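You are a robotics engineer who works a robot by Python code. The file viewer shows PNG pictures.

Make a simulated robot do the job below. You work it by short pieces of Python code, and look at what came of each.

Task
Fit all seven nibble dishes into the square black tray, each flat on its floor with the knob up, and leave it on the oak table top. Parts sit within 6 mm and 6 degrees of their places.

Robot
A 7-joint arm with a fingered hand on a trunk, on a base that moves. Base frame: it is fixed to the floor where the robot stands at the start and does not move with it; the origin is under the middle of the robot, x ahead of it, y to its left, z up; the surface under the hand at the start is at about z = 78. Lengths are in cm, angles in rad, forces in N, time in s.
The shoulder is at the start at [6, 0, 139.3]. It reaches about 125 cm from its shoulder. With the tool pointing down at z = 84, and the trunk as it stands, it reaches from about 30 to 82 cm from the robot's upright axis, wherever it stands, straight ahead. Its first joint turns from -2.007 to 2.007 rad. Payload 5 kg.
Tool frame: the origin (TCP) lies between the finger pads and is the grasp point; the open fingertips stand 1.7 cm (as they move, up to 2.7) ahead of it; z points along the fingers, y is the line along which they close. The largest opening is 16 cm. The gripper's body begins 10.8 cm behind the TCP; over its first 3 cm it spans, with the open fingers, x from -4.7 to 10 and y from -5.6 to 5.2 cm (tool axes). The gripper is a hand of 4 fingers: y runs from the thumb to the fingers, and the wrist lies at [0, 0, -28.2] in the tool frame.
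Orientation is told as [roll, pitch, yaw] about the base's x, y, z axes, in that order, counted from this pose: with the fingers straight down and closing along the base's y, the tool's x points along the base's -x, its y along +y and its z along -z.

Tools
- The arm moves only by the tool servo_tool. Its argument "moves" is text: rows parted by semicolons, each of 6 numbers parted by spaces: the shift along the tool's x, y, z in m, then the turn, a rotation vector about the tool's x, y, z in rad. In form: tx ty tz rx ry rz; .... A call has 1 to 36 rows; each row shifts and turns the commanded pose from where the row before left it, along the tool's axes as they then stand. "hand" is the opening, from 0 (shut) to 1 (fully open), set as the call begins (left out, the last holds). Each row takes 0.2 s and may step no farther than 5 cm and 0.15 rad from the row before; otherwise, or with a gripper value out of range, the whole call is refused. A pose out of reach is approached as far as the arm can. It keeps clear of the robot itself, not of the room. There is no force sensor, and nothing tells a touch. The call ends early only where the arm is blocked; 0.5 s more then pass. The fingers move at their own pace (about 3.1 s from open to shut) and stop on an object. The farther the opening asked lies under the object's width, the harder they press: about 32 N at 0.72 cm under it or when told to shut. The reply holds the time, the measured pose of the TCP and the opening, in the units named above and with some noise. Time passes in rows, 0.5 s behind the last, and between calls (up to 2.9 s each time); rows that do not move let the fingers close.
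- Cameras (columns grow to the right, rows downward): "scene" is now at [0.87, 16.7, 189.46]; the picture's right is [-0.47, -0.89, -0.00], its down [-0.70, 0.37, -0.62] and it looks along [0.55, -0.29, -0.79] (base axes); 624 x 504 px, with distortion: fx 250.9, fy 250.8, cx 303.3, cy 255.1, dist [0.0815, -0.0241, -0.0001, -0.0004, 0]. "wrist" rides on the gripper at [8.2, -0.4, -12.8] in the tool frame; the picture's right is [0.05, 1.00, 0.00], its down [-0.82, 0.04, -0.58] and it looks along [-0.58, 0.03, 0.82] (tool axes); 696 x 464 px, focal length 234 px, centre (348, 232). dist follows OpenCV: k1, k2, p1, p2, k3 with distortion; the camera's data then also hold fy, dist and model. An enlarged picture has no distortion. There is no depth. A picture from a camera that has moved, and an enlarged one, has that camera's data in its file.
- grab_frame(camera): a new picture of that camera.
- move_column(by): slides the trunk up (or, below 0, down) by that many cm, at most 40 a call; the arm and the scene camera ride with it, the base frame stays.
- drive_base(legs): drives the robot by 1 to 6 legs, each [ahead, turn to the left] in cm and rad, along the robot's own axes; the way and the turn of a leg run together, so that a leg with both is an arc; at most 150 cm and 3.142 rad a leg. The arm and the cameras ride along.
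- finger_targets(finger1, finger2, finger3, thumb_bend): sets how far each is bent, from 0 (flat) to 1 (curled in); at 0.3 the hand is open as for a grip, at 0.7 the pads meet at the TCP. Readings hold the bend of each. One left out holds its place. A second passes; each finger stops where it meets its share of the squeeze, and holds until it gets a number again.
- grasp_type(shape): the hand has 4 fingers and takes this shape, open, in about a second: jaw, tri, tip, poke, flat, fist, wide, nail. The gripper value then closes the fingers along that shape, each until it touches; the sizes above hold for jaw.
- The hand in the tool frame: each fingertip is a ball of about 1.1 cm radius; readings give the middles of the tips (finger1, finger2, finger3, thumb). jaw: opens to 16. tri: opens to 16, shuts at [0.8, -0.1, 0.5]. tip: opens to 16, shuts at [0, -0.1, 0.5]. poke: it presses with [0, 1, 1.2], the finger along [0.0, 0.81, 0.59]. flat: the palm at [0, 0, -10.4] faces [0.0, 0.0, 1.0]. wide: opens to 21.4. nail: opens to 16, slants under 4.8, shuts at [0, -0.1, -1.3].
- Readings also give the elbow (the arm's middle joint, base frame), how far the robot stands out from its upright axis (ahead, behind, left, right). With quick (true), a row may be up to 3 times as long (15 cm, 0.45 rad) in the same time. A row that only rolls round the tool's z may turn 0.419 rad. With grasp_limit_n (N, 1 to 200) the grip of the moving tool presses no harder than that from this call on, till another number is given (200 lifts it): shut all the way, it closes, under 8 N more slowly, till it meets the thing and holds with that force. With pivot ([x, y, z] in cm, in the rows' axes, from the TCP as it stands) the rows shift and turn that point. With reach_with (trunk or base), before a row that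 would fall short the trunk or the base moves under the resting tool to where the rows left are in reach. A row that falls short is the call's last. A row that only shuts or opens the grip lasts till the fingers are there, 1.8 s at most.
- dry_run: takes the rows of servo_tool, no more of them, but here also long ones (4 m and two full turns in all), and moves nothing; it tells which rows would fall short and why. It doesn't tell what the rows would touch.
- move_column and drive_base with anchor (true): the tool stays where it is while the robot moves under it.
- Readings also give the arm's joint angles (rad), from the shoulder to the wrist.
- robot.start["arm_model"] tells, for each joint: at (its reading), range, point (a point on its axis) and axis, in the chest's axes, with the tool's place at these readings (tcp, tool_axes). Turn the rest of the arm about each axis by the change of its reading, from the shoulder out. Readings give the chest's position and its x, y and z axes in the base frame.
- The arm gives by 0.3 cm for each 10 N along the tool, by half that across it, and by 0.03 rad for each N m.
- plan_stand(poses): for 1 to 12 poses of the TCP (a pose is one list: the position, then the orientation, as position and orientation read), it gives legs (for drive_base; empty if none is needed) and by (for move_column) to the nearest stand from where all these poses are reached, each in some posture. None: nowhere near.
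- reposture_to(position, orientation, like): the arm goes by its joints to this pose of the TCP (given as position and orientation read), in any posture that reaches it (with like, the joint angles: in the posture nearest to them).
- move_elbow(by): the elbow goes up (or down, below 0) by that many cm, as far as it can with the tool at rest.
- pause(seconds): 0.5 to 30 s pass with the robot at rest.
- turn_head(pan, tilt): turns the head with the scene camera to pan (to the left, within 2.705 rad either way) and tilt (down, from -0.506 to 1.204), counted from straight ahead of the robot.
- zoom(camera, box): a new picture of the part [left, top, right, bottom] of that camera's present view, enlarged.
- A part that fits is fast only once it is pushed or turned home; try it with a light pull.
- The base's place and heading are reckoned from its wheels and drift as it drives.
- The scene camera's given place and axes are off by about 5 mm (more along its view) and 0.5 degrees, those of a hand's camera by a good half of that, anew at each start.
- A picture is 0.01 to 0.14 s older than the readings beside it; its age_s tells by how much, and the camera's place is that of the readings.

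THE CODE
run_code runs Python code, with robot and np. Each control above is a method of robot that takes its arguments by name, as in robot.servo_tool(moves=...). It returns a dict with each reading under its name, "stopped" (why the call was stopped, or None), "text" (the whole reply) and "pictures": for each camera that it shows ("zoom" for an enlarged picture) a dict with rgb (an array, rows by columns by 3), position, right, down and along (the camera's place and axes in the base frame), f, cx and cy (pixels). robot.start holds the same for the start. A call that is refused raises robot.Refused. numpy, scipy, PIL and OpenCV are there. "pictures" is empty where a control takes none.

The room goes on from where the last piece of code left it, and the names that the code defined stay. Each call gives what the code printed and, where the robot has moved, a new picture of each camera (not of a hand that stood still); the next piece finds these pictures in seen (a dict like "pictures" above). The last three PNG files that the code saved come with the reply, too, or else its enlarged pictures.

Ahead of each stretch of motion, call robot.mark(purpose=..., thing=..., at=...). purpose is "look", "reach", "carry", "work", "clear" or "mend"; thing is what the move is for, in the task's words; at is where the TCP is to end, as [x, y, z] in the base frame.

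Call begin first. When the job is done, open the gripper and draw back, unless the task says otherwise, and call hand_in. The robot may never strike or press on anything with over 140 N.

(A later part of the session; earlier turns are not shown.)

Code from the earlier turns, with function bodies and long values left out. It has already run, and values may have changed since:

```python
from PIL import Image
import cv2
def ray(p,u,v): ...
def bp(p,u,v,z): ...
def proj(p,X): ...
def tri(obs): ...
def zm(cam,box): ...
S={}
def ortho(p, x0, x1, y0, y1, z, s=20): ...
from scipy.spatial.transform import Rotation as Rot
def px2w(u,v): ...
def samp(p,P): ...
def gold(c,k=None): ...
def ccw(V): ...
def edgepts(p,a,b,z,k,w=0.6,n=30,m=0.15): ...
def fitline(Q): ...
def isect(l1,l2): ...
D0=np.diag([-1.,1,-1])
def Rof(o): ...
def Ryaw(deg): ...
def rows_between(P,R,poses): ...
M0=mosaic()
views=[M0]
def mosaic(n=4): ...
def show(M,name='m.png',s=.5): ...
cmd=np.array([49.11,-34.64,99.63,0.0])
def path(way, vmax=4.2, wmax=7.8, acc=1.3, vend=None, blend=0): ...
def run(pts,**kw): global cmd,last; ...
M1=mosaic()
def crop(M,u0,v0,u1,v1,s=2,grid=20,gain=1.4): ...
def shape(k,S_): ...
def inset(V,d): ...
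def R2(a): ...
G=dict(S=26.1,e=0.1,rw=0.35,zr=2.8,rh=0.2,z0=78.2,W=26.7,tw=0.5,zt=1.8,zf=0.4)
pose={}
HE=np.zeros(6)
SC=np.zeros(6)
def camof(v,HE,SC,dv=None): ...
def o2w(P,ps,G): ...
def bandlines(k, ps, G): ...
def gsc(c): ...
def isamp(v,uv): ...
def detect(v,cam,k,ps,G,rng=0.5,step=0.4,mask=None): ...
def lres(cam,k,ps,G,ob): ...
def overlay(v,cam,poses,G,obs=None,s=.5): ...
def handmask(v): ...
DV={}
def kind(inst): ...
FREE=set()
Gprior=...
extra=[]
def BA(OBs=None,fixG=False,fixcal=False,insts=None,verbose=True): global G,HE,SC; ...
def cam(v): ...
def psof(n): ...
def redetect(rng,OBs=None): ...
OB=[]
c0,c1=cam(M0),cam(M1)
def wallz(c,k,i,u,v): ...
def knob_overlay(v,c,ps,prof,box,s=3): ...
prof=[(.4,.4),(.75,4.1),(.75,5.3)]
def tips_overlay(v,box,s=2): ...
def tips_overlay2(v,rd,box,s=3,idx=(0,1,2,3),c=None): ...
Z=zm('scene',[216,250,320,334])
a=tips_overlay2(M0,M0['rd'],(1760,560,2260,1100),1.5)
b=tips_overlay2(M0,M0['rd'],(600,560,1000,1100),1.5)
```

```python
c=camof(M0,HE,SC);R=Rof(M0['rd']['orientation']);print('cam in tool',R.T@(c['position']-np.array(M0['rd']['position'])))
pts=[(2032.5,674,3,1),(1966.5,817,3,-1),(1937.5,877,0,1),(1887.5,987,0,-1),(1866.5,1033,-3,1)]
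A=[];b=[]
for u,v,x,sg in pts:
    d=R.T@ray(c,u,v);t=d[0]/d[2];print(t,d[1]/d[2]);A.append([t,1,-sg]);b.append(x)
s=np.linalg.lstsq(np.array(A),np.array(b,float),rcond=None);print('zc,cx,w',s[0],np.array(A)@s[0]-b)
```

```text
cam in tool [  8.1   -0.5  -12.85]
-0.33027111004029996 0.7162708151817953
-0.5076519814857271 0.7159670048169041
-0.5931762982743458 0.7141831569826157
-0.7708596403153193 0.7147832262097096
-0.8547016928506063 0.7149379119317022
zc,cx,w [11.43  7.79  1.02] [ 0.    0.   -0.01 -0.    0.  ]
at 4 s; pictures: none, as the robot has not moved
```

```python
R_=Rof(M0['rd']['orientation']);Rc0=R_.T@np.stack([M0['right'],M0['down'],M0['along']],1);tc0=R_.T@(M0['position']-np.array(M0['rd']['position']))
print(tc0)
extra[:]=[lambda g,he,sc,ps,dv:[((tc0+Rc0@he[:3])[0]-7.8)/0.05]]
G.update(zr=2.6,z0=G['z0']+.2,zf=G['zf']-.2,zt=G['zt']-.2);Gprior['zr']=(2.6,1e-4)
BA()
def run(pts,meas=True,**kw):
    global cmd,last
    pts=np.atleast_2d(pts)
    P,R=(np.array(last['position']),Rof(last['orientation'])) if meas else (cmd[:3],Ryaw(cmd[3]))
    mv=rows_between(P,R,[(q[:3],Ryaw(q[3])) for q in pts])
    r=robot.servo_tool(moves=mv,**kw); last=r; cmd=pts[-1].copy()
    print('rows',len(pts),'cmd',cmd,'pos',r['position'],'ori(deg)',np.degrees(r['orientation']),'w',r['width'],'stopped',r['stopped'])
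    print('  tips',r['fingertips'][1],r['fingertips'][3],'j',r['joint angles'],'chest',r['chest position'])
    return r
def here():
    y=np.degrees(last['orientation'][2]); y+=360*round((cmd[3]-y)/360)
    return np.r_[last['position'],y]
def tcp_for_knob(xy,yaw,z): return np.r_[np.array(xy[:2])+R2(yaw)@[0,0.1],z,yaw]
ZG=G['z0']+4.85
g=tcp_for_knob(pose['WA'],-14.3,ZG);print(g)
robot.mark(purpose='reach',thing='large white nibble dish',at=g[:3].tolist())
r=run(path([here(),g+[0,0,3,0],g],blend=1,acc=.9),hand=0.2)
M2=mosaic();M2['name']='M2';views.append(M2)
Image.fromarray(tips_overlay2(M2,M2['rd'],(1050,660,1750,1060),2,(1,3))).save('a.png')
```

```text
[  8.03  -0.4  -12.8 ]
{'S': 25.897, 'e': 0.103, 'rw': 0.334, 'zr': 2.6, 'rh': 0.179, 'z0': 78.094, 'W': 26.168, 'tw': 0.589, 'zt': 1.942, 'zf': 0.413}
HE [-0.12  0.19  0.08] [-0.2  -0.19 -0.12] SC [-0.55  0.08  0.96] [-0.5  -0.01  0.04]
s:WA n258 0.16| s:WB n260 0.08| s:R n166 0.19| s:Y n144 0.15| s:GA n102 0.27| s:GB n102 0.28| s:B n148 0.27| s:T n106 0.21| M0:T n390 0.46| M0:WA n200 0.33| M0:WB n152 0.26| M1:T n272 0.31| M1:WA n248 0.17| M1:GA n94 0.34| M1:B n140 0.25| M1:R n66 0.19|
B [79.55  0.3  72.77  0.    0.    0.  ]
GA [ 69.95   7.63 -18.56   0.     0.     0.  ]
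GB [ 86.28  18.23 -19.02   0.     0.     0.  ]
R [ 63.43  40.02 -13.83   0.     0.     0.  ]
T [ 57.61 -24.01 -14.32   0.     0.     0.  ]
WA [ 54.85   5.53 -14.32   0.     0.     0.  ]
WB [81.84 32.41 78.57  0.    0.    0.  ]
Y [70.12 21.3  -0.59  0.    0.    0.  ]
M0 [ 0.   -0.01 -0.04] [-0.03 -0.02 -0.01]
M1 [-0.    0.01  0.04] [0.01 0.   0.01]
[ 54.87   5.63  82.94 -14.3 ]
rows 6 cmd [ 54.87   5.63  82.94 -14.3 ] pos [54.85, 5.66, 82.91] ori(deg) [ -0.46   0.   -14.15] w 3.14 stopped None
  tips [-0.02, 2.63, 0.58] [0.08, -2.78, 0.39] j [-0.124, 1.117, -0.005, 2.066, 0.023, -0.038, -1.223] chest [-0.01, -0.0, 139.26]
at 6 s; pictures: scene, wrist, a.png
```

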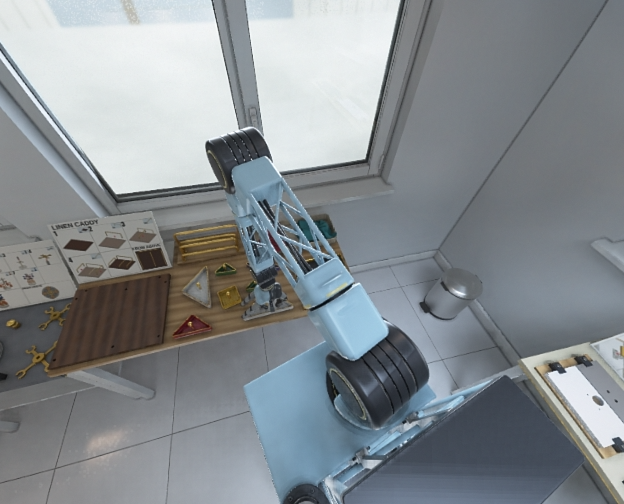

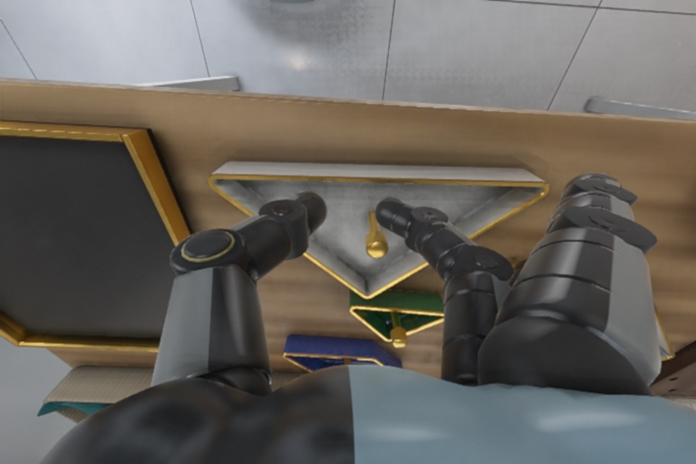

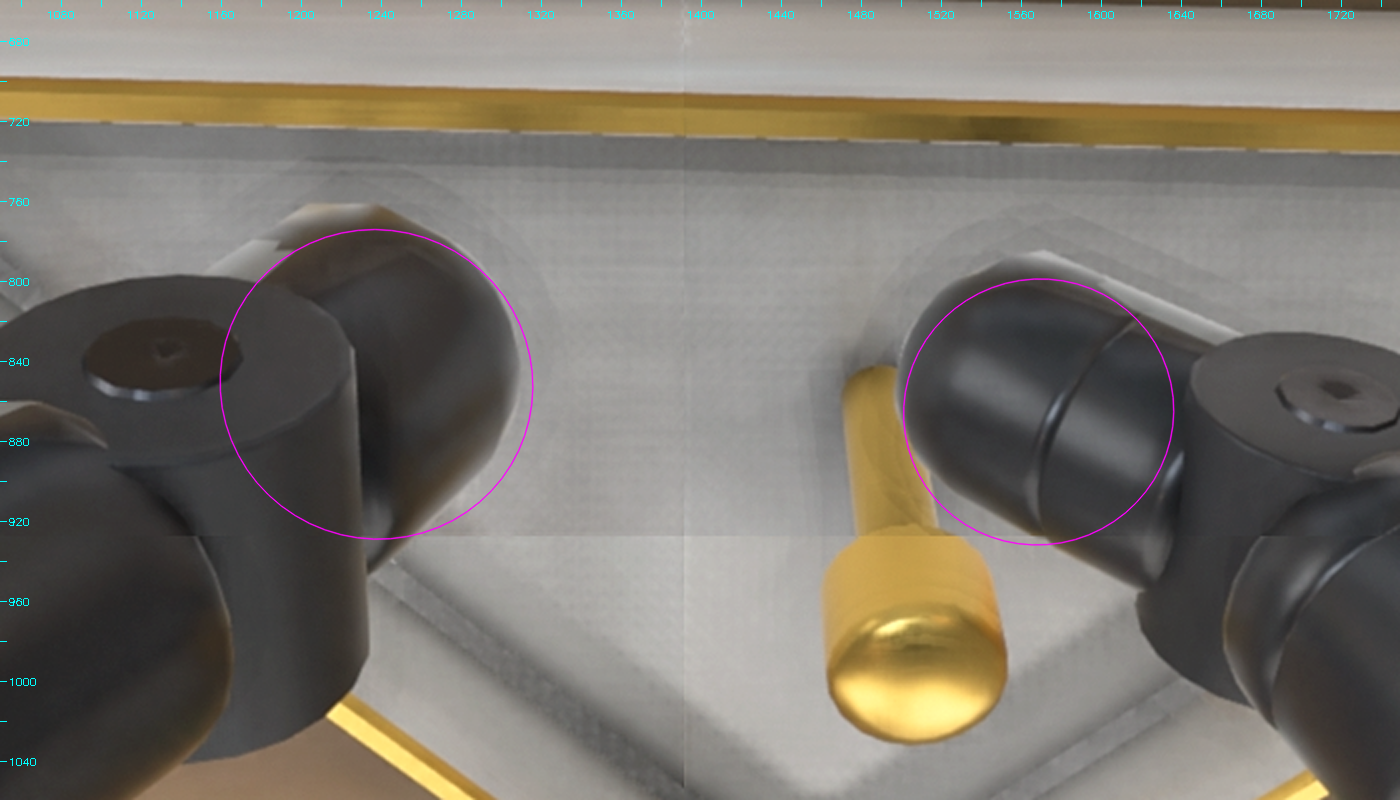

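```python
print(last['text']); print({a:b for a,b in M2.items() if a not in('rgb','rd')})
Image.fromarray(overlay(M2,cam(M2),pose,G)).save('a.png')
Z2=zm('scene',[216,250,320,334]);Z2['scene']=True
print(Z2['position'],Z['position'],Z2['along'],Z['along'])
Image.fromarray(np.hstack([overlay(Z,cam(Z),pose,G,s=1),overlay(Z2,cam(Z2),pose,G,s=1)])).save('b.png')
```

```text
time_s: 5.6
position: [54.85, 5.66, 82.91]
orientation: [-0.008, 0.0, -0.247]
width: 3.14
shape: tip
bend: [0.01, 0.62, 0.01, 0.62]
fingertips: [[2.91, 12.39, -1.53], [-0.02, 2.63, 0.58], [-3.01, 12.38, -1.49], [0.08, -2.78, 0.39]]
joint angles: [-0.124, 1.117, -0.005, 2.066, 0.023, -0.038, -1.223]
elbow: [52.63, 5.78, 157.23]
joints allow a turn about the tool's z of: [5.934, -3.491]
trunk travel left (down, up): [-74.8, 24.2]
robot x, y, heading: [0.33, -0.01, -0.0]
stands out: [62.5, 31.0, 35.0, 35.0]
chest position: [-0.01, -0.0, 139.26]
chest axes: [[1.0, 0.0, -0.0002], [0.0, 1.0, -0.0001], [0.0002, 0.0001, 1.0]]
head pan, tilt: [-0.483, 0.906]
{'position': array([46.79,  7.24, 95.55]), 'right': array([ 0.2 ,  0.98, -0.01]), 'down': array([ 0.8 , -0.16,  0.58]), 'along': array([ 0.56, -0.12, -0.82]), 'f': 936.8, 'cx': 1391.5, 'cy': 927.5, 'age_s': 0.03, 'name': 'M2'}
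[  0.89  16.75 189.45] [  0.86  16.76 189.45] [ 0.55 -0.29 -0.79] [ 0.55 -0.29 -0.79]
at 6 s; pictures: a.png, b.png
```

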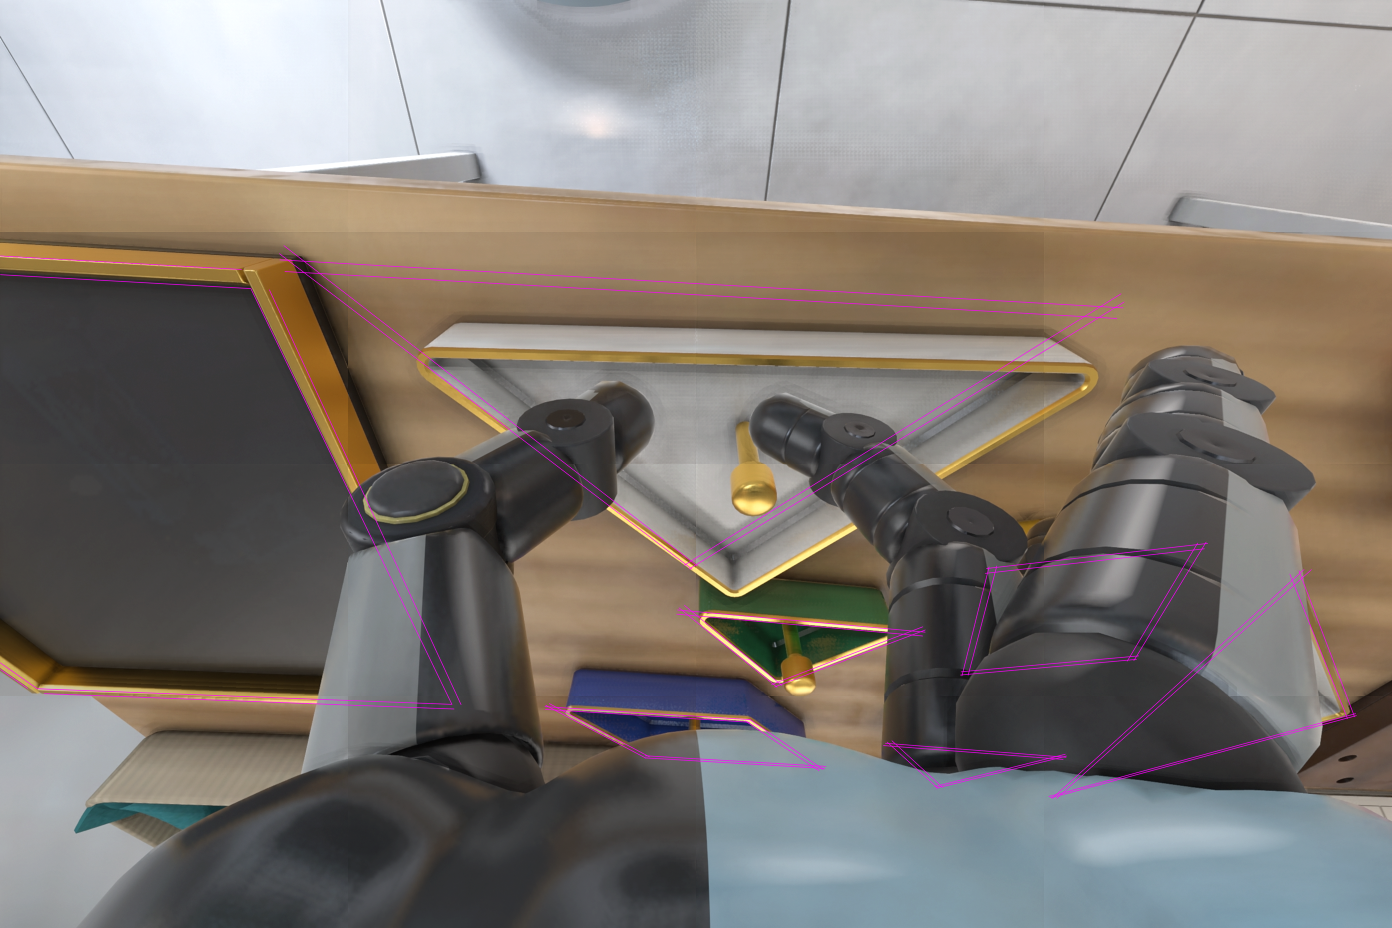

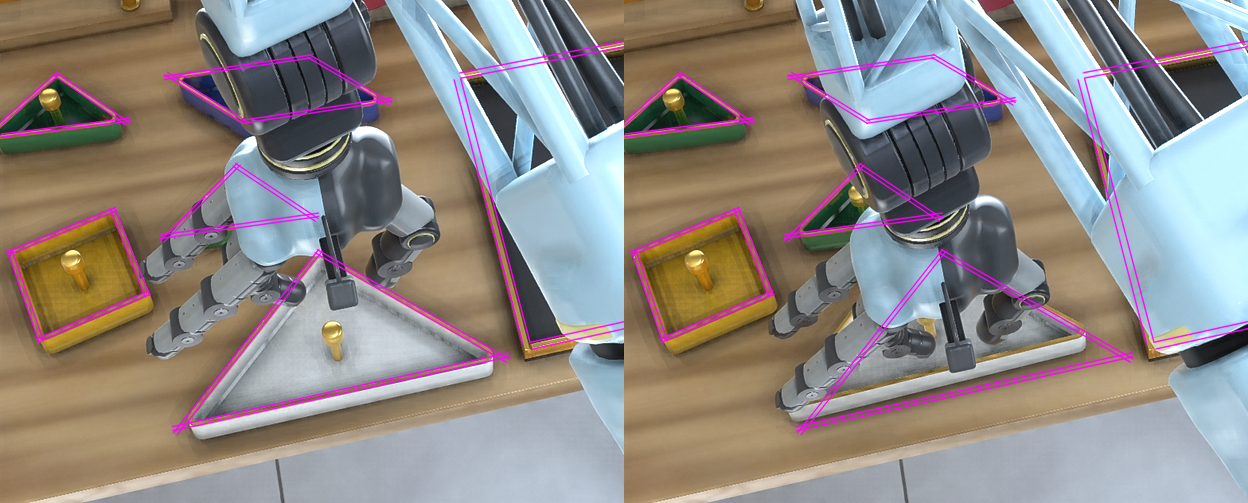

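```python
def search(v,k,ps,dx=3,da=6,st=0.2,sa=1,free_dz=None):
    # coarse search of the rim centre line on a goldness map
    c=cam(v); im=cv2.GaussianBlur(v['rgb'],(0,0),2).astype(np.float32)
    gm=np.clip((gsc(im)-0.22)/0.1,0,1).astype(np.float32)
    V=inset(shape(k,G['S']),G['e']+G['rw']/2);P=np.concatenate([V[i]+np.linspace(.12,.88,20)[:,None]*(V[(i+1)%len(V)]-V[i]) for i in range(len(V))])
    P=np.c_[P,np.full(len(P),G['zr']-.05)];best=(-1,None)
    d=np.arange(-dx,dx+.01,st);D=np.stack(np.meshgrid(d,d),-1).reshape(-1,2)
    for a in np.arange(-da,da+.01,sa):
        q=ps.copy();q[2]+=a;W=o2w(P,q,G)[None]+np.c_[D,np.zeros(len(D))][:,None]
        uv=proj(c,W.reshape(-1,3)).reshape(len(D),-1,2).astype(np.float32)
        s=cv2.remap(gm,uv[...,0],uv[...,1],cv2.INTER_LINEAR).mean(1);j=np.argmax(s)
        if s[j]>best[0]: q[:2]+=D[j];best=(s[j],q)
    return best
def addview(v,insts,rngs=(0.4,0.15),solve=None,keep=True):
    new=[[v,n,None] for n in insts]
    for rg in rngs:
        redetect(rg,new);BA(new,fixG=True,fixcal=True,insts=solve or [],verbose=rg==rngs[-1])
    if keep: OB.extend(new)
    return new
s,q=search(M2,'WA',pose['WA'],4);print(s,q)
pose['WA@1']=q;FREE.add('WA@1')
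new=addview(M2,['WA@1','T','GA','B'],solve=['WA@1'])
FREE.discard('WA@1');pose['WA@1'][3:]=0
BA()
Image.fromarray(overlay(M2,cam(M2),{n:pose[n] for n in ['T','GA','B']}|{'WA':pose['WA@1']},G,[o[2] for o in new])).save('a.png')
print('knob in tool',Rof(last['orientation']).T@(np.r_[pose['WA@1'][:2],G['z0']+4.4]-last['position']))
```

```text
0.5334272 [ 57.45   6.93 -12.32   0.     0.     0.  ]
M2:WA@1 n216 0.34| M2:T n168 0.66| M2:GA n96 0.39| M2:B n62 0.24|
WA@1 [ 57.53   6.92 -12.55   0.03  -0.14  -0.06]
M2 [ 0.01 -0.02  0.05] [0.07 0.01 0.08]
{'S': 25.971, 'e': 0.12, 'rw': 0.326, 'zr': 2.6, 'rh': 0.187, 'z0': 78.087, 'W': 26.179, 'tw': 0.582, 'zt': 1.909, 'zf': 0.386}
HE [-0.11  0.18  0.08] [-0.18 -0.15 -0.11] SC [-0.53  0.01  0.95] [-0.55 -0.03  0.04]
s:WA n258 0.18| s:WB n260 0.08| s:R n166 0.18| s:Y n144 0.14| s:GA n102 0.26| s:GB n102 0.32| s:B n148 0.30| s:T n106 0.20| M0:T n390 0.47| M0:WA n200 0.29| M0:WB n152 0.28| M1:T n272 0.28| M1:WA n248 0.25| M1:GA n94 0.37| M1:B n140 0.28| M1:R n66 0.18| M2:WA@1 n216 0.33| M2:T n168 0.73| M2:GA n96 0.33| M2:B n62 0.24|
B [79.52  0.34 72.75  0.    0.    0.  ]
GA [ 69.92   7.65 -18.51   0.     0.     0.  ]
GB [ 86.26  18.26 -19.01   0.     0.     0.  ]
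R [ 63.41  40.07 -13.83   0.     0.     0.  ]
T [ 57.6  -23.99 -14.33   0.     0.     0.  ]
WA [ 54.82   5.56 -14.32   0.     0.     0.  ]
WA@1 [ 57.53   6.93 -12.53   0.     0.     0.  ]
WB [81.82 32.44 78.57  0.    0.    0.  ]
Y [70.1  21.34 -0.6   0.    0.    0.  ]
M0 [ 0.   -0.02 -0.05] [-0.04 -0.02 -0.02]
M1 [-0.02  0.02  0.04] [-0.    0.01 -0.  ]
M2 [0.01 0.   0.01] [ 0.03 -0.01  0.03]
knob in tool [-2.29  1.89  0.41]
at 6 s; pictures: a.png
```

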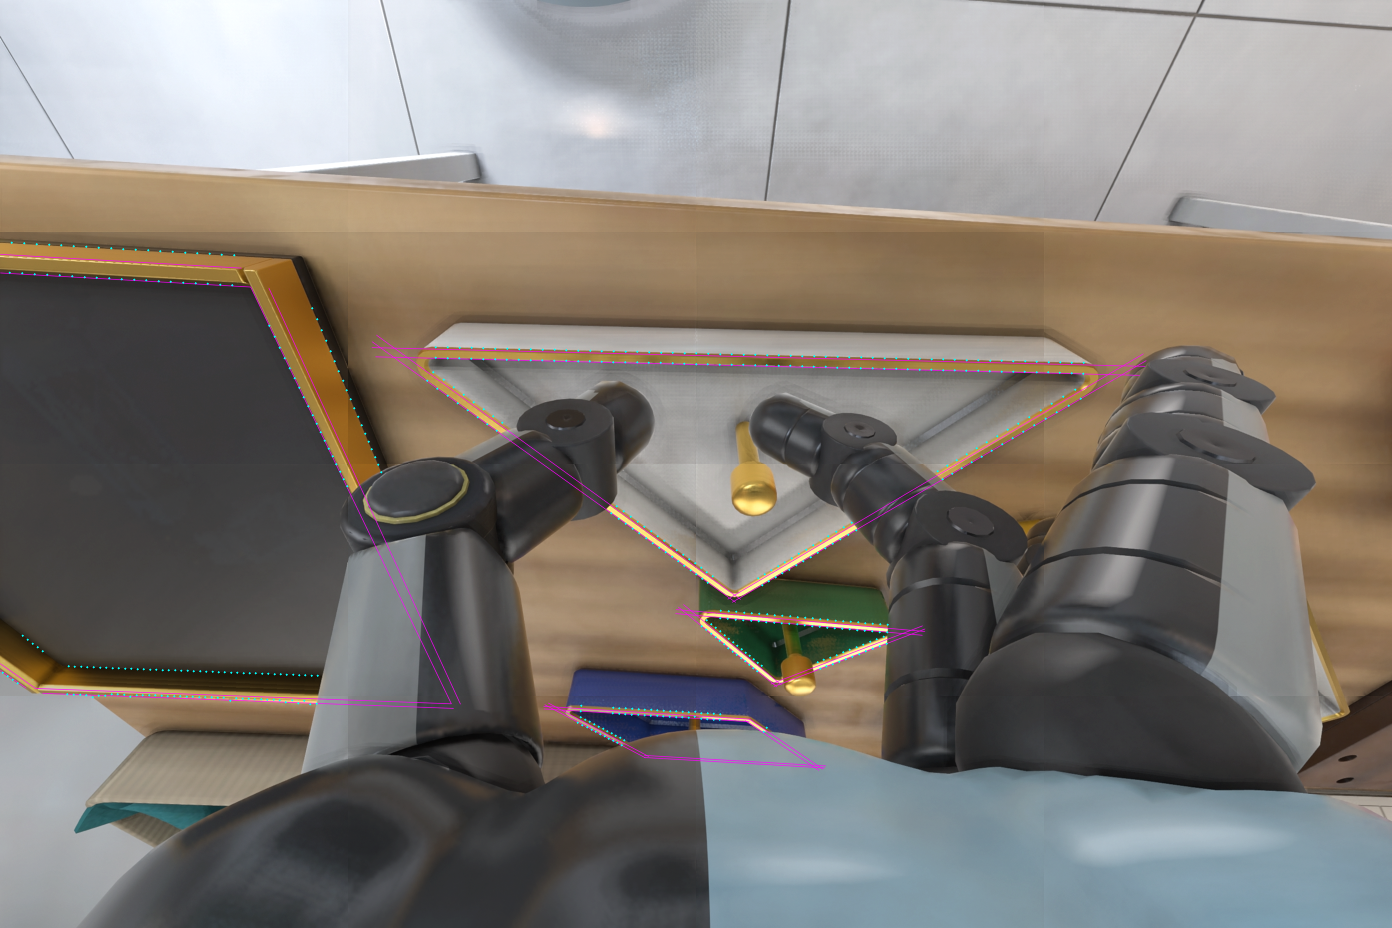

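```python
ZG=G['z0']+4.85
g=tcp_for_knob(pose['WA@1'],-12.5,ZG);h=here()
robot.mark(purpose='mend',thing='large white nibble dish',at=g[:3].tolist())
d=R2(-14.2).T@(g[:2]-h[:2])
pts=[np.r_[h[:2]+R2(-14.2)@(d*[a,b]),ZG,h[3]+(g[3]-h[3])*b] for a,b in[(.03,.25),(.2,.65),(.55,.93),(.87,1),(1,1)]]
r=run(pts)
def quick(box=(261,150,435,266)):
    p=zm('wrist',list(box));p['rd']={k:v for k,v in last.items() if k not in('pictures','text')};p['cx']-=.5;p['cy']-=.5;return p
Q=quick();Image.fromarray(tips_overlay2(Q,Q['rd'],(0,0,696,464),2,(1,3))).save('a.png')
```

```text
rows 5 cmd [ 57.55   7.03  82.94 -12.5 ] pos [57.41, 7.11, 82.91] ori(deg) [  0.23  -0.11 -13.01] w 3.14 stopped None
  tips [-0.02, 2.63, 0.58] [0.08, -2.78, 0.39] j [-0.133, 1.119, 0.003, 2.007, 0.012, 0.012, -1.222] chest [-0.02, -0.02, 139.26]
at 7 s; pictures: scene, wrist, a.png
```

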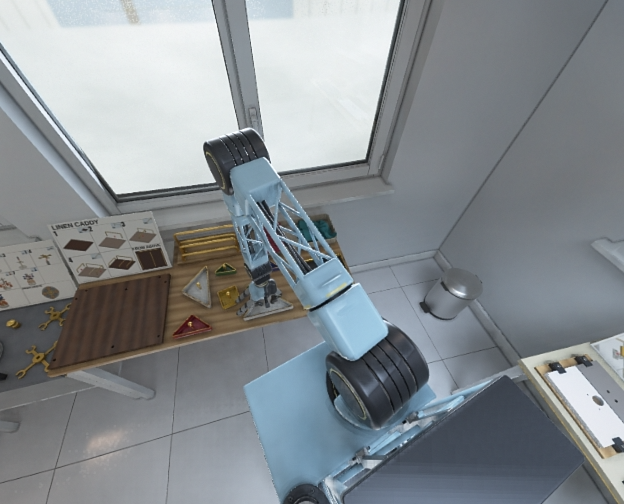

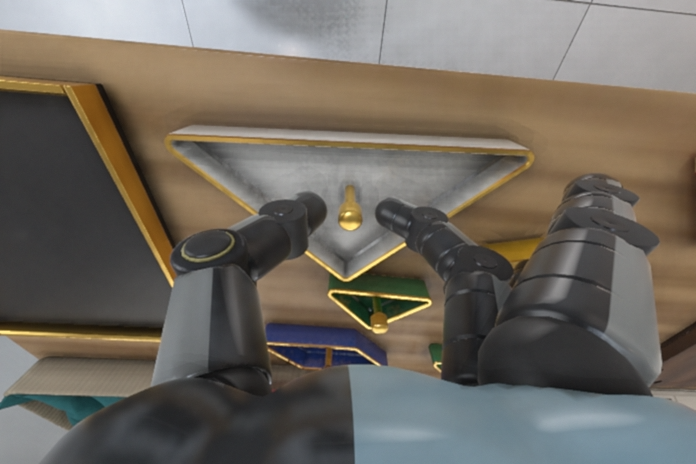

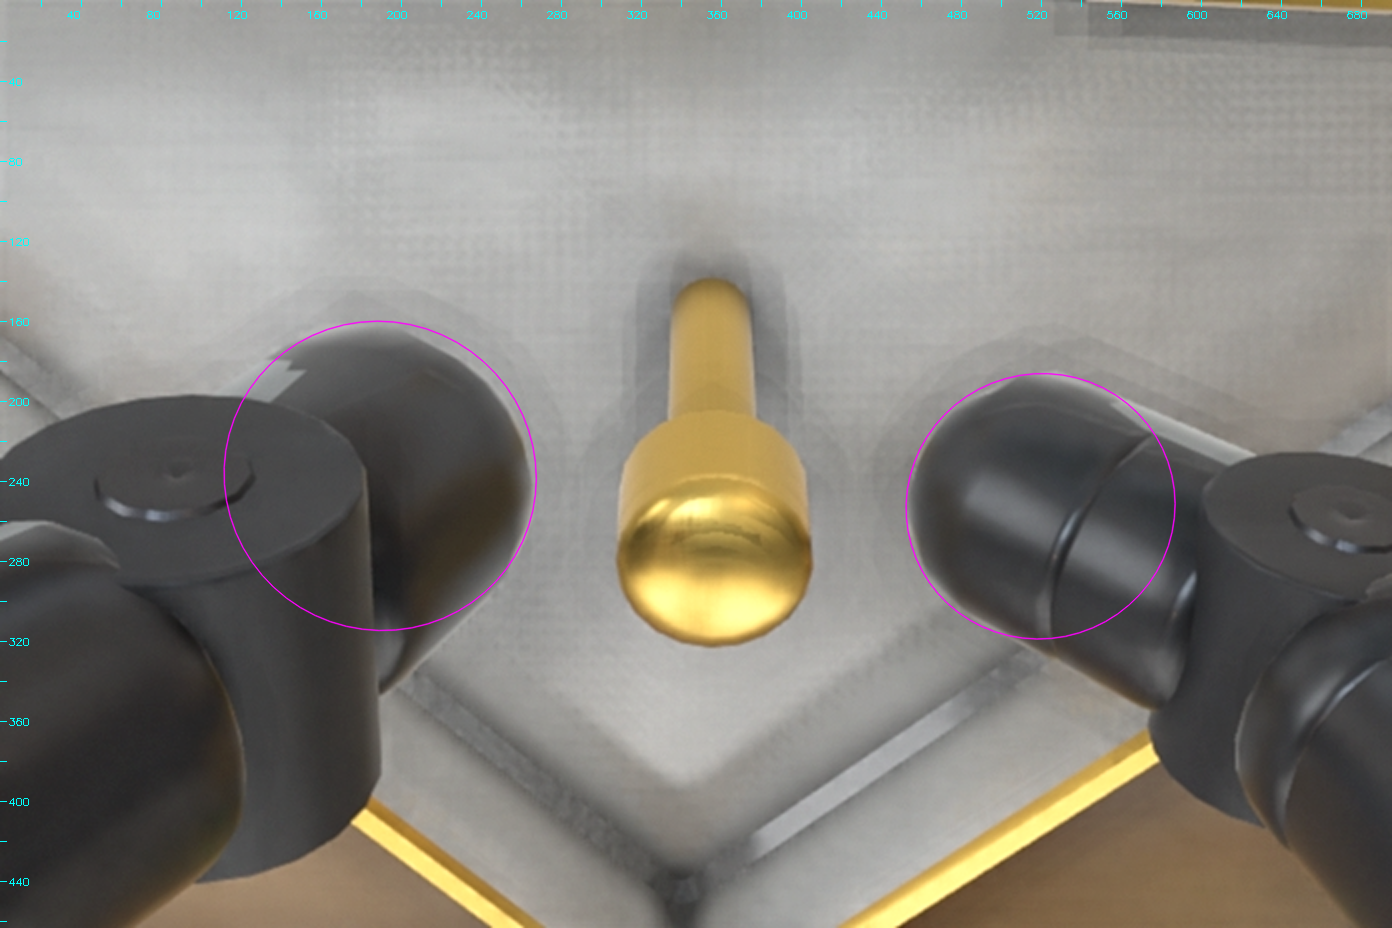

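```python
def RcOf(v):
    Rc=np.stack([v['right'],v['down'],v['along']],1); U,_,Vt=np.linalg.svd(Rc); return U@Vt
am=robot.start['arm_model']
def fk(rd):
    T=np.eye(4)
    for q,q0,p,a in zip(rd['joint angles'],am['at'],am['point'],am['axis']):
        a=np.array(a)/np.linalg.norm(a);Rj=Rot.from_rotvec(a*(q-q0)).as_matrix();Tj=np.eye(4);Tj[:3,:3]=Rj;Tj[:3,3]=np.array(p)-Rj@np.array(p);T=T@Tj
    C=np.array(rd['chest axes']).T
    return np.array(rd['chest position'])+C@(T[:3,:3]@am['tcp']+T[:3,3]),C@T[:3,:3]@np.array(am['tool_axes']).T
for v in (M0,M1,M2,Q):
    rd=v['rd'];R=Rof(rd['orientation']);Pf,Rf=fk(rd)
    print('read',R.T@(v['position']-np.array(rd['position'])),np.degrees(Rot.from_matrix(R.T@RcOf(v)@Rc0.T).as_rotvec()),
      ' fk',Rf.T@(v['position']-Pf),np.degrees(Rot.from_matrix(Rf.T@RcOf(v)@Rc0.T).as_rotvec()),'fkpos',Pf,np.degrees(Rot.from_matrix(Rf@D0).as_euler('xyz')))
print(np.round(Rc0.T,4).tolist())
```

```text
read [  8.03  -0.4  -12.8 ] [-0. -0. -0.]  fk [  7.97  -0.44 -12.72] [-0.08 -0.07 -0.04] fkpos [ 49.04 -34.62  99.7 ] [-0.02  0.01 -0.04]
read [  8.19  -0.4  -12.59] [ 0.11 -0.23  0.12]  fk [  8.11  -0.5  -12.57] [ 0.03 -0.1   0.02] fkpos [54.9   4.6  90.58] [  0.09  -0.18 -14.26]
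read [  8.2   -0.54 -12.64] [-0.03 -0.09  0.14]  fk [  8.07  -0.54 -12.67] [ 0.06 -0.18  0.02] fkpos [54.71  5.7  82.86] [ -0.37   0.08 -14.27]
read [  8.04  -0.5  -12.81] [ 0.01 -0.09 -0.06]  fk [  8.03  -0.49 -12.73] [ 0.01 -0.08 -0.04] fkpos [57.41  7.1  82.99] [  0.22  -0.13 -12.98]
[[0.0516, 0.9987, -0.0004], [-0.8169, 0.042, -0.5752], [-0.5746, 0.0299, 0.8179]]
at 7 s; pictures: none, as the robot has not moved
```

```python
print(last['pictures'].keys())
for nm,p in [('last',last['pictures'].get('wrist')),('seen',seen.get('wrist')),('Q',Q),('now',robot.grab_frame(camera='wrist')['pictures']['wrist'])]:
    if p: print(nm,p['position'],np.round(p['right'],4).tolist(),np.round(p['along'],4).tolist(),p['age_s'])
```

```text
dict_keys([])
seen [49.43  8.39 95.7 ] [0.1734, 0.9848, 0.0039] [0.5702, -0.0972, -0.8157] 0.036
Q [49.43  8.39 95.7 ] [0.1734, 0.9848, 0.0039] [0.5702, -0.0972, -0.8157] 0.036
now [49.43  8.39 95.7 ] [0.1734, 0.9848, 0.0039] [0.5702, -0.0972, -0.8157] 0.036
at 7 s; pictures: none, as the robot has not moved
```

```python
TC=np.array([8.05,-0.47,-12.75]); RC=Rot.from_rotvec(np.radians([0.0,-0.1,0])).as_matrix()@Rc0
def toolof(v,dv=True):
    R=RcOf(v)@RC.T; P=np.array(v['position'])-R@TC
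    d=DV.get(id(v)) if dv else None
    if d is not None:
        Rd=Rot.from_rotvec(d[3:]).as_matrix(); P=np.array(v['position'])+d[:3]+Rd@(P-v['position']); R=Rd@R
    return P,R
def eul(R): return np.degrees(Rot.from_matrix(R@D0).as_euler('xyz'))
P,R=toolof(Q);print(P,eul(R),'knob in tool',R.T@(np.r_[pose['WA@1'][:2],G['z0']+4.4]-P))
def nowtool():
    return toolof(robot.grab_frame(camera='wrist')['pictures']['wrist'],False)
def run(pts,start=None,**kw):
    global cmd,last
    pts=np.atleast_2d(pts)
    P,R=nowtool() if start is None else start
    mv=rows_between(P,R,[(q[:3],Ryaw(q[3])) for q in pts])
    r=robot.servo_tool(moves=mv,**kw); last=r; cmd=pts[-1].copy()
    report(r,len(pts)); return r
def report(r,n=None):
    P,R=nowtool()
    print('rows',n,'cmd',cmd,'cam-tool',P,eul(R),'read',r['position'],np.degrees(r['orientation']),'w',r['width'],'stopped',r['stopped'])
    print('  tips',r['fingertips'][1],r['fingertips'][3],'j',r['joint angles'],'chest',r['chest position'])
def here():
    P,R=nowtool();y=eul(R)[2]; y+=360*round((cmd[3]-y)/360)
    return np.r_[P,y]
def still(n=1,**kw):
    global last
    last=robot.servo_tool(moves='; '.join(['0 0 0 0 0 0']*n),**kw); report(last); return last
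robot.mark(purpose='reach',thing='large white nibble dish',at=P.tolist())
r=still(1,hand=0,grasp_limit_n=20)
M3=mosaic();M3['name']='M3';views.append(M3)
pose['WA@g']=pose['WA@1'].copy();FREE.add('WA@g')
new=addview(M3,['WA@g','T','GA','B'],solve=['WA@g'])
Image.fromarray(tips_overlay2(M3,M3['rd'],(1050,660,1750,1060),2,(1,3))).save('a.png')
```

```text
[57.42  7.09 82.97] [  0.22  -0.11 -12.94] knob in tool [-0.15 -0.13  0.48]
rows None cmd [ 57.55   7.03  82.94 -12.5 ] cam-tool [57.39  7.08 82.92] [  0.23  -0.15 -12.95] read [57.39, 7.1, 82.87] [  0.23  -0.11 -13.01] w 1.22 stopped None
  tips [0.02, 1.43, 0.53] [-0.02, -1.84, 0.39] j [-0.133, 1.121, 0.003, 2.007, 0.012, 0.01, -1.222] chest [-0.02, -0.02, 139.26]
M3:WA@g n214 0.46| M3:T n182 1.28| M3:GA n98 0.41| M3:B n78 0.26|
WA@g [ 57.54   6.97 -12.59   0.01  -0.11  -0.08]
M3 [-0.08 -0.02 -0.06] [-0.07  0.03 -0.09]
at 8 s; pictures: scene, wrist, a.png
```

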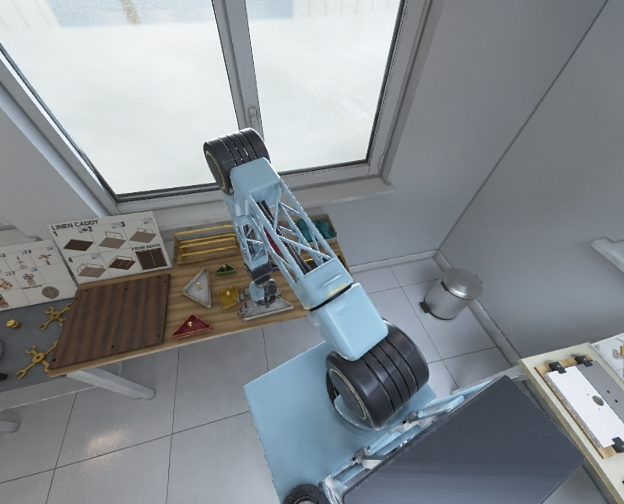

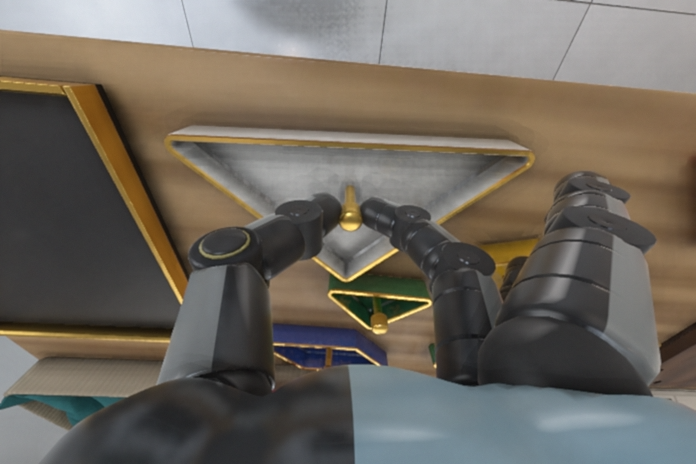

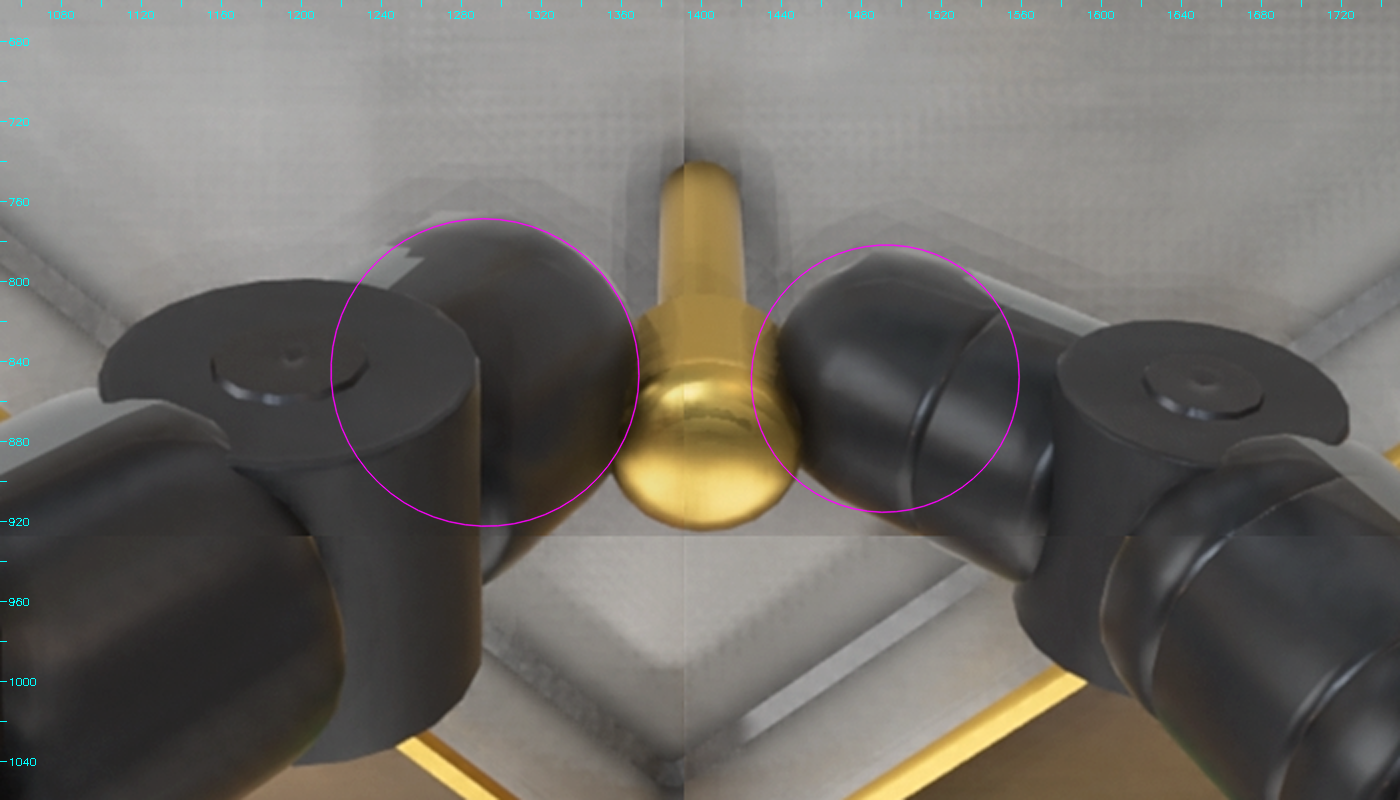

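```python
def layout(S_):
    h=S_/2
    return dict(WA=np.r_[-2*h/3,0,0],WB=np.r_[0,-2*h/3,90],R=np.r_[2*h/3,2*h/3,45],B=np.r_[-h/4,3*h/4,0],GA=np.r_[0,h/3,-90],Y=np.r_[h/2,0,45],GB=np.r_[5*h/6,-h/2,180])
def t2w(q): T=pose['T']; return np.r_[T[:2]+R2(T[2])@q[:2],q[2]+T[2]]
def w2t(q): T=pose['T']; return np.r_[R2(T[2]).T@(q[:2]-T[:2]),q[2]-T[2]]
def outline(k,q,n=5,rad=0.55):
    V=inset(shape(k,G['S']),G['e']+rad);out=[]
    for i in range(len(V)):
        t0=V[i]-V[i-1];t1=V[(i+1)%len(V)]-V[i];a0=np.arctan2(-t0[0],t0[1]);a1=np.arctan2(-t1[0],t1[1]);a1=a0+(a1-a0)%(2*np.pi)
        for a in np.linspace(a0,a1,n): out.append(V[i]+rad*np.array([np.cos(a),np.sin(a)]))
    return np.array(out)@R2(q[2]).T+q[:2]
def gap(ka,qa,kb,qb):
    A,B=outline(ka,qa),outline(kb,qb);best=-1e9
    for k,q,X,Y in((ka,qa,A,B),(kb,qb,B,A)):
        V=shape(k,G['S'])@R2(q[2]).T;t=np.roll(V,-1,0)-V;n=np.c_[t[:,1],-t[:,0]];n/=np.linalg.norm(n,axis=1)[:,None]
        best=max(best,((Y@n.T).min(0)-(X@n.T).max(0)).max())
    return best
def gaps(L,only=None):
    out={};ks=list(L)
    for i,a in enumerate(ks):
        O=outline(a,L[a])
        if only in(None,a):
            for nm,v in(('far',O[:,0].max()),('near',-O[:,0].min()),('left',O[:,1].max()),('right',-O[:,1].min())): out[a+'-'+nm]=G['W']/2-v
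        for b in ks[i+1:]:
            if only in(None,a,b): out[a+'-'+b]=gap(a,L[a],b,L[b])
    return out
def near(gp): return {k:round(float(v),2) for k,v in gp.items() if v<0.55}
LAY=layout(G['S']);print(near(gaps(LAY)))
def handclear(xy,yaw,knobs):
    if not len(knobs): return 9
    K=(np.array(knobs)-xy)@R2(yaw)   # x is -tool x, y is tool y
    d1=np.hypot(K[:,0],K[:,1]-np.clip(K[:,1],-4.5,5.5))-2.1
    d2=np.hypot(abs(K[:,0])-3,K[:,1]-12.4)-1.9
    return min(d1.min(),d2.min()+0.7)
order=['WA','WB','R','B','GB','Y','GA']
for i,k in enumerate(order[1:],1):
    src=pose[k];dst=t2w(LAY[k]);sym={'Y':90,'B':180}.get(k,360);d0=(dst[2]-src[2]+sym/2)%sym-sym/2
    for d in ([d0] if k not in('B','GB') else [d0,d0-np.sign(d0)*sym]):
        row=[]
        for y in range(-210,91,15):
            c1_=handclear(src[:2],y,[pose[j][:2] for j in order[i+1:]]);c2_=handclear(dst[:2],y+d,[t2w(LAY[j])[:2] for j in order[:i]])
            xp=max(w2t(np.r_[src[:2]+R2(y)@[s,13.5],0])[0] for s in(-4,4))
            if min(c1_,c2_)>1.2 and xp<22 and -260<y+d<55: row.append('%d(%.1f)'%(y,min(c1_,c2_)))
        print(k,'turn %.0f'%d,' '.join(row))
def inhand(v,n):
    P,R=toolof(v);q=pose[n];return dict(p=R.T@(o2w(np.array([[0,0,0.]]),q,G)[0]-P),R=R.T@Rot.from_euler('zxy',[q[2],q[4],q[5]],degrees=True).as_matrix())
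def heldpose(v,IH):
    P,R=toolof(v);Ro=R@IH['R'];e=Rot.from_matrix(Ro).as_euler('zxy',degrees=True);top=P+R@IH['p']+Ro@[0,0,G['zr']]
    return np.r_[top[:2],e[0],top[2]-G['zr']-G['z0'],e[1],e[2]]
def tcp_for(dst,dz,IH,yawnear):
    y=dst[2]-Rot.from_matrix(D0@IH['R']).as_euler('zxy',degrees=True)[0];y+=360*round((yawnear-y)/360)
    return np.r_[np.r_[dst[:2],G['z0']+dz]-Ryaw(y)@IH['p'],y]
IH=inhand(M3,'WA@g');print(IH)
dst=t2w(LAY['WA']);hv=tcp_for(dst,2.6,IH,-14);print(hv)
h=here()
robot.mark(purpose='carry',thing='large white nibble dish',at=tcp_for(dst,G['zf'],IH,-14)[:3].tolist())
r=run(path([h,h+[0,0,5.5,0],np.r_[hv[:2],h[2]+5.5,hv[3]],hv],blend=2.5,vmax=3.6,acc=.9))
M4=mosaic();M4['name']='M4';views.append(M4)
pose['WA@h']=heldpose(M4,IH);FREE.add('WA@h');print(pose['WA@h'])
new=addview(M4,['WA@h','T'],solve=['WA@h'])
Image.fromarray(overlay(M4,cam(M4),{'T':pose['T'],'WA':pose['WA@h']},G,[o[2] for o in new])).save('a.png')
```

```text
{'WA-near': 0.22, 'WA-WB': 0.24, 'WA-B': 0.24, 'WA-GA': 0.24, 'WA-Y': 0.24, 'WB-right': 0.22, 'WB-GA': 0.24, 'WB-Y': 0.24, 'WB-GB': 0.24, 'R-far': 0.22, 'R-left': 0.22, 'R-B': 0.24, 'R-Y': 0.24, 'B-left': 0.22, 'B-GA': 0.24, 'GA-Y': 0.24, 'Y-far': 0.5, 'Y-GB': 0.24, 'GB-far': 0.22}
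WB turn -3 -210(2.3) -195(3.8) -165(2.2) -60(9.7) -45(9.5) -30(8.9) -15(6.3) 0(3.2)
R turn 45 -210(11.0) -195(8.0) -180(6.1) -165(6.4) -150(6.0) -135(6.6) -120(9.1) -105(12.2) -90(12.8) -75(12.9) -60(13.3) -45(14.1) -30(15.1) -15(14.3) 0(12.3)
B turn -87 15(4.0) 90(3.9)
B turn 93 
GB turn -175 -15(8.7) 0(8.8) 15(8.1) 30(6.9) 45(5.2) 60(2.7) 75(3.2) 90(2.6)
GB turn 185 -210(1.7) -195(2.2)
Y turn 31 -150(2.9) -135(4.4) -120(5.3) -105(4.3) -90(2.9) -75(1.8) -60(1.3) -45(1.8) -30(1.7) 0(1.4)
GA turn -86 -165(2.1) -150(2.3) -135(1.7) -30(1.3) -15(2.4) 0(2.1) 15(2.1) 30(2.3) 45(3.2) 60(2.2)
{'p': array([-0.23, -0.03,  4.76]), 'R': array([[-1.  ,  0.01, -0.  ],
       [ 0.01,  1.  ,  0.  ],
       [ 0.  ,  0.  , -1.  ]])}
[ 49.   -21.76  85.45 -14.78]
rows 14 cmd [ 49.   -21.76  85.45 -14.78] cam-tool [ 48.94 -21.86  85.44] [  0.18   0.29 -14.72] read [49.16, -21.8, 85.33] [  0.17   0.4  -14.55] w 1.16 stopped None
  tips [0.02, 1.43, 0.53] [-0.02, -1.7, 0.39] j [0.461, 1.063, -0.009, 2.114, -0.33, -0.03, -1.45] chest [-0.02, -0.04, 139.26]
[ 49.15 -21.92 -14.27   2.59   0.01   0.33]
M4:WA@h n204 0.50| M4:T n252 0.63|
WA@h [ 49.31 -21.85 -14.11   2.49  -0.78   0.85]
M4 [ 0.13  0.03 -0.12] [ 0.07 -0.01  0.07]
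at 12 s; pictures: scene, wrist, a.png
```

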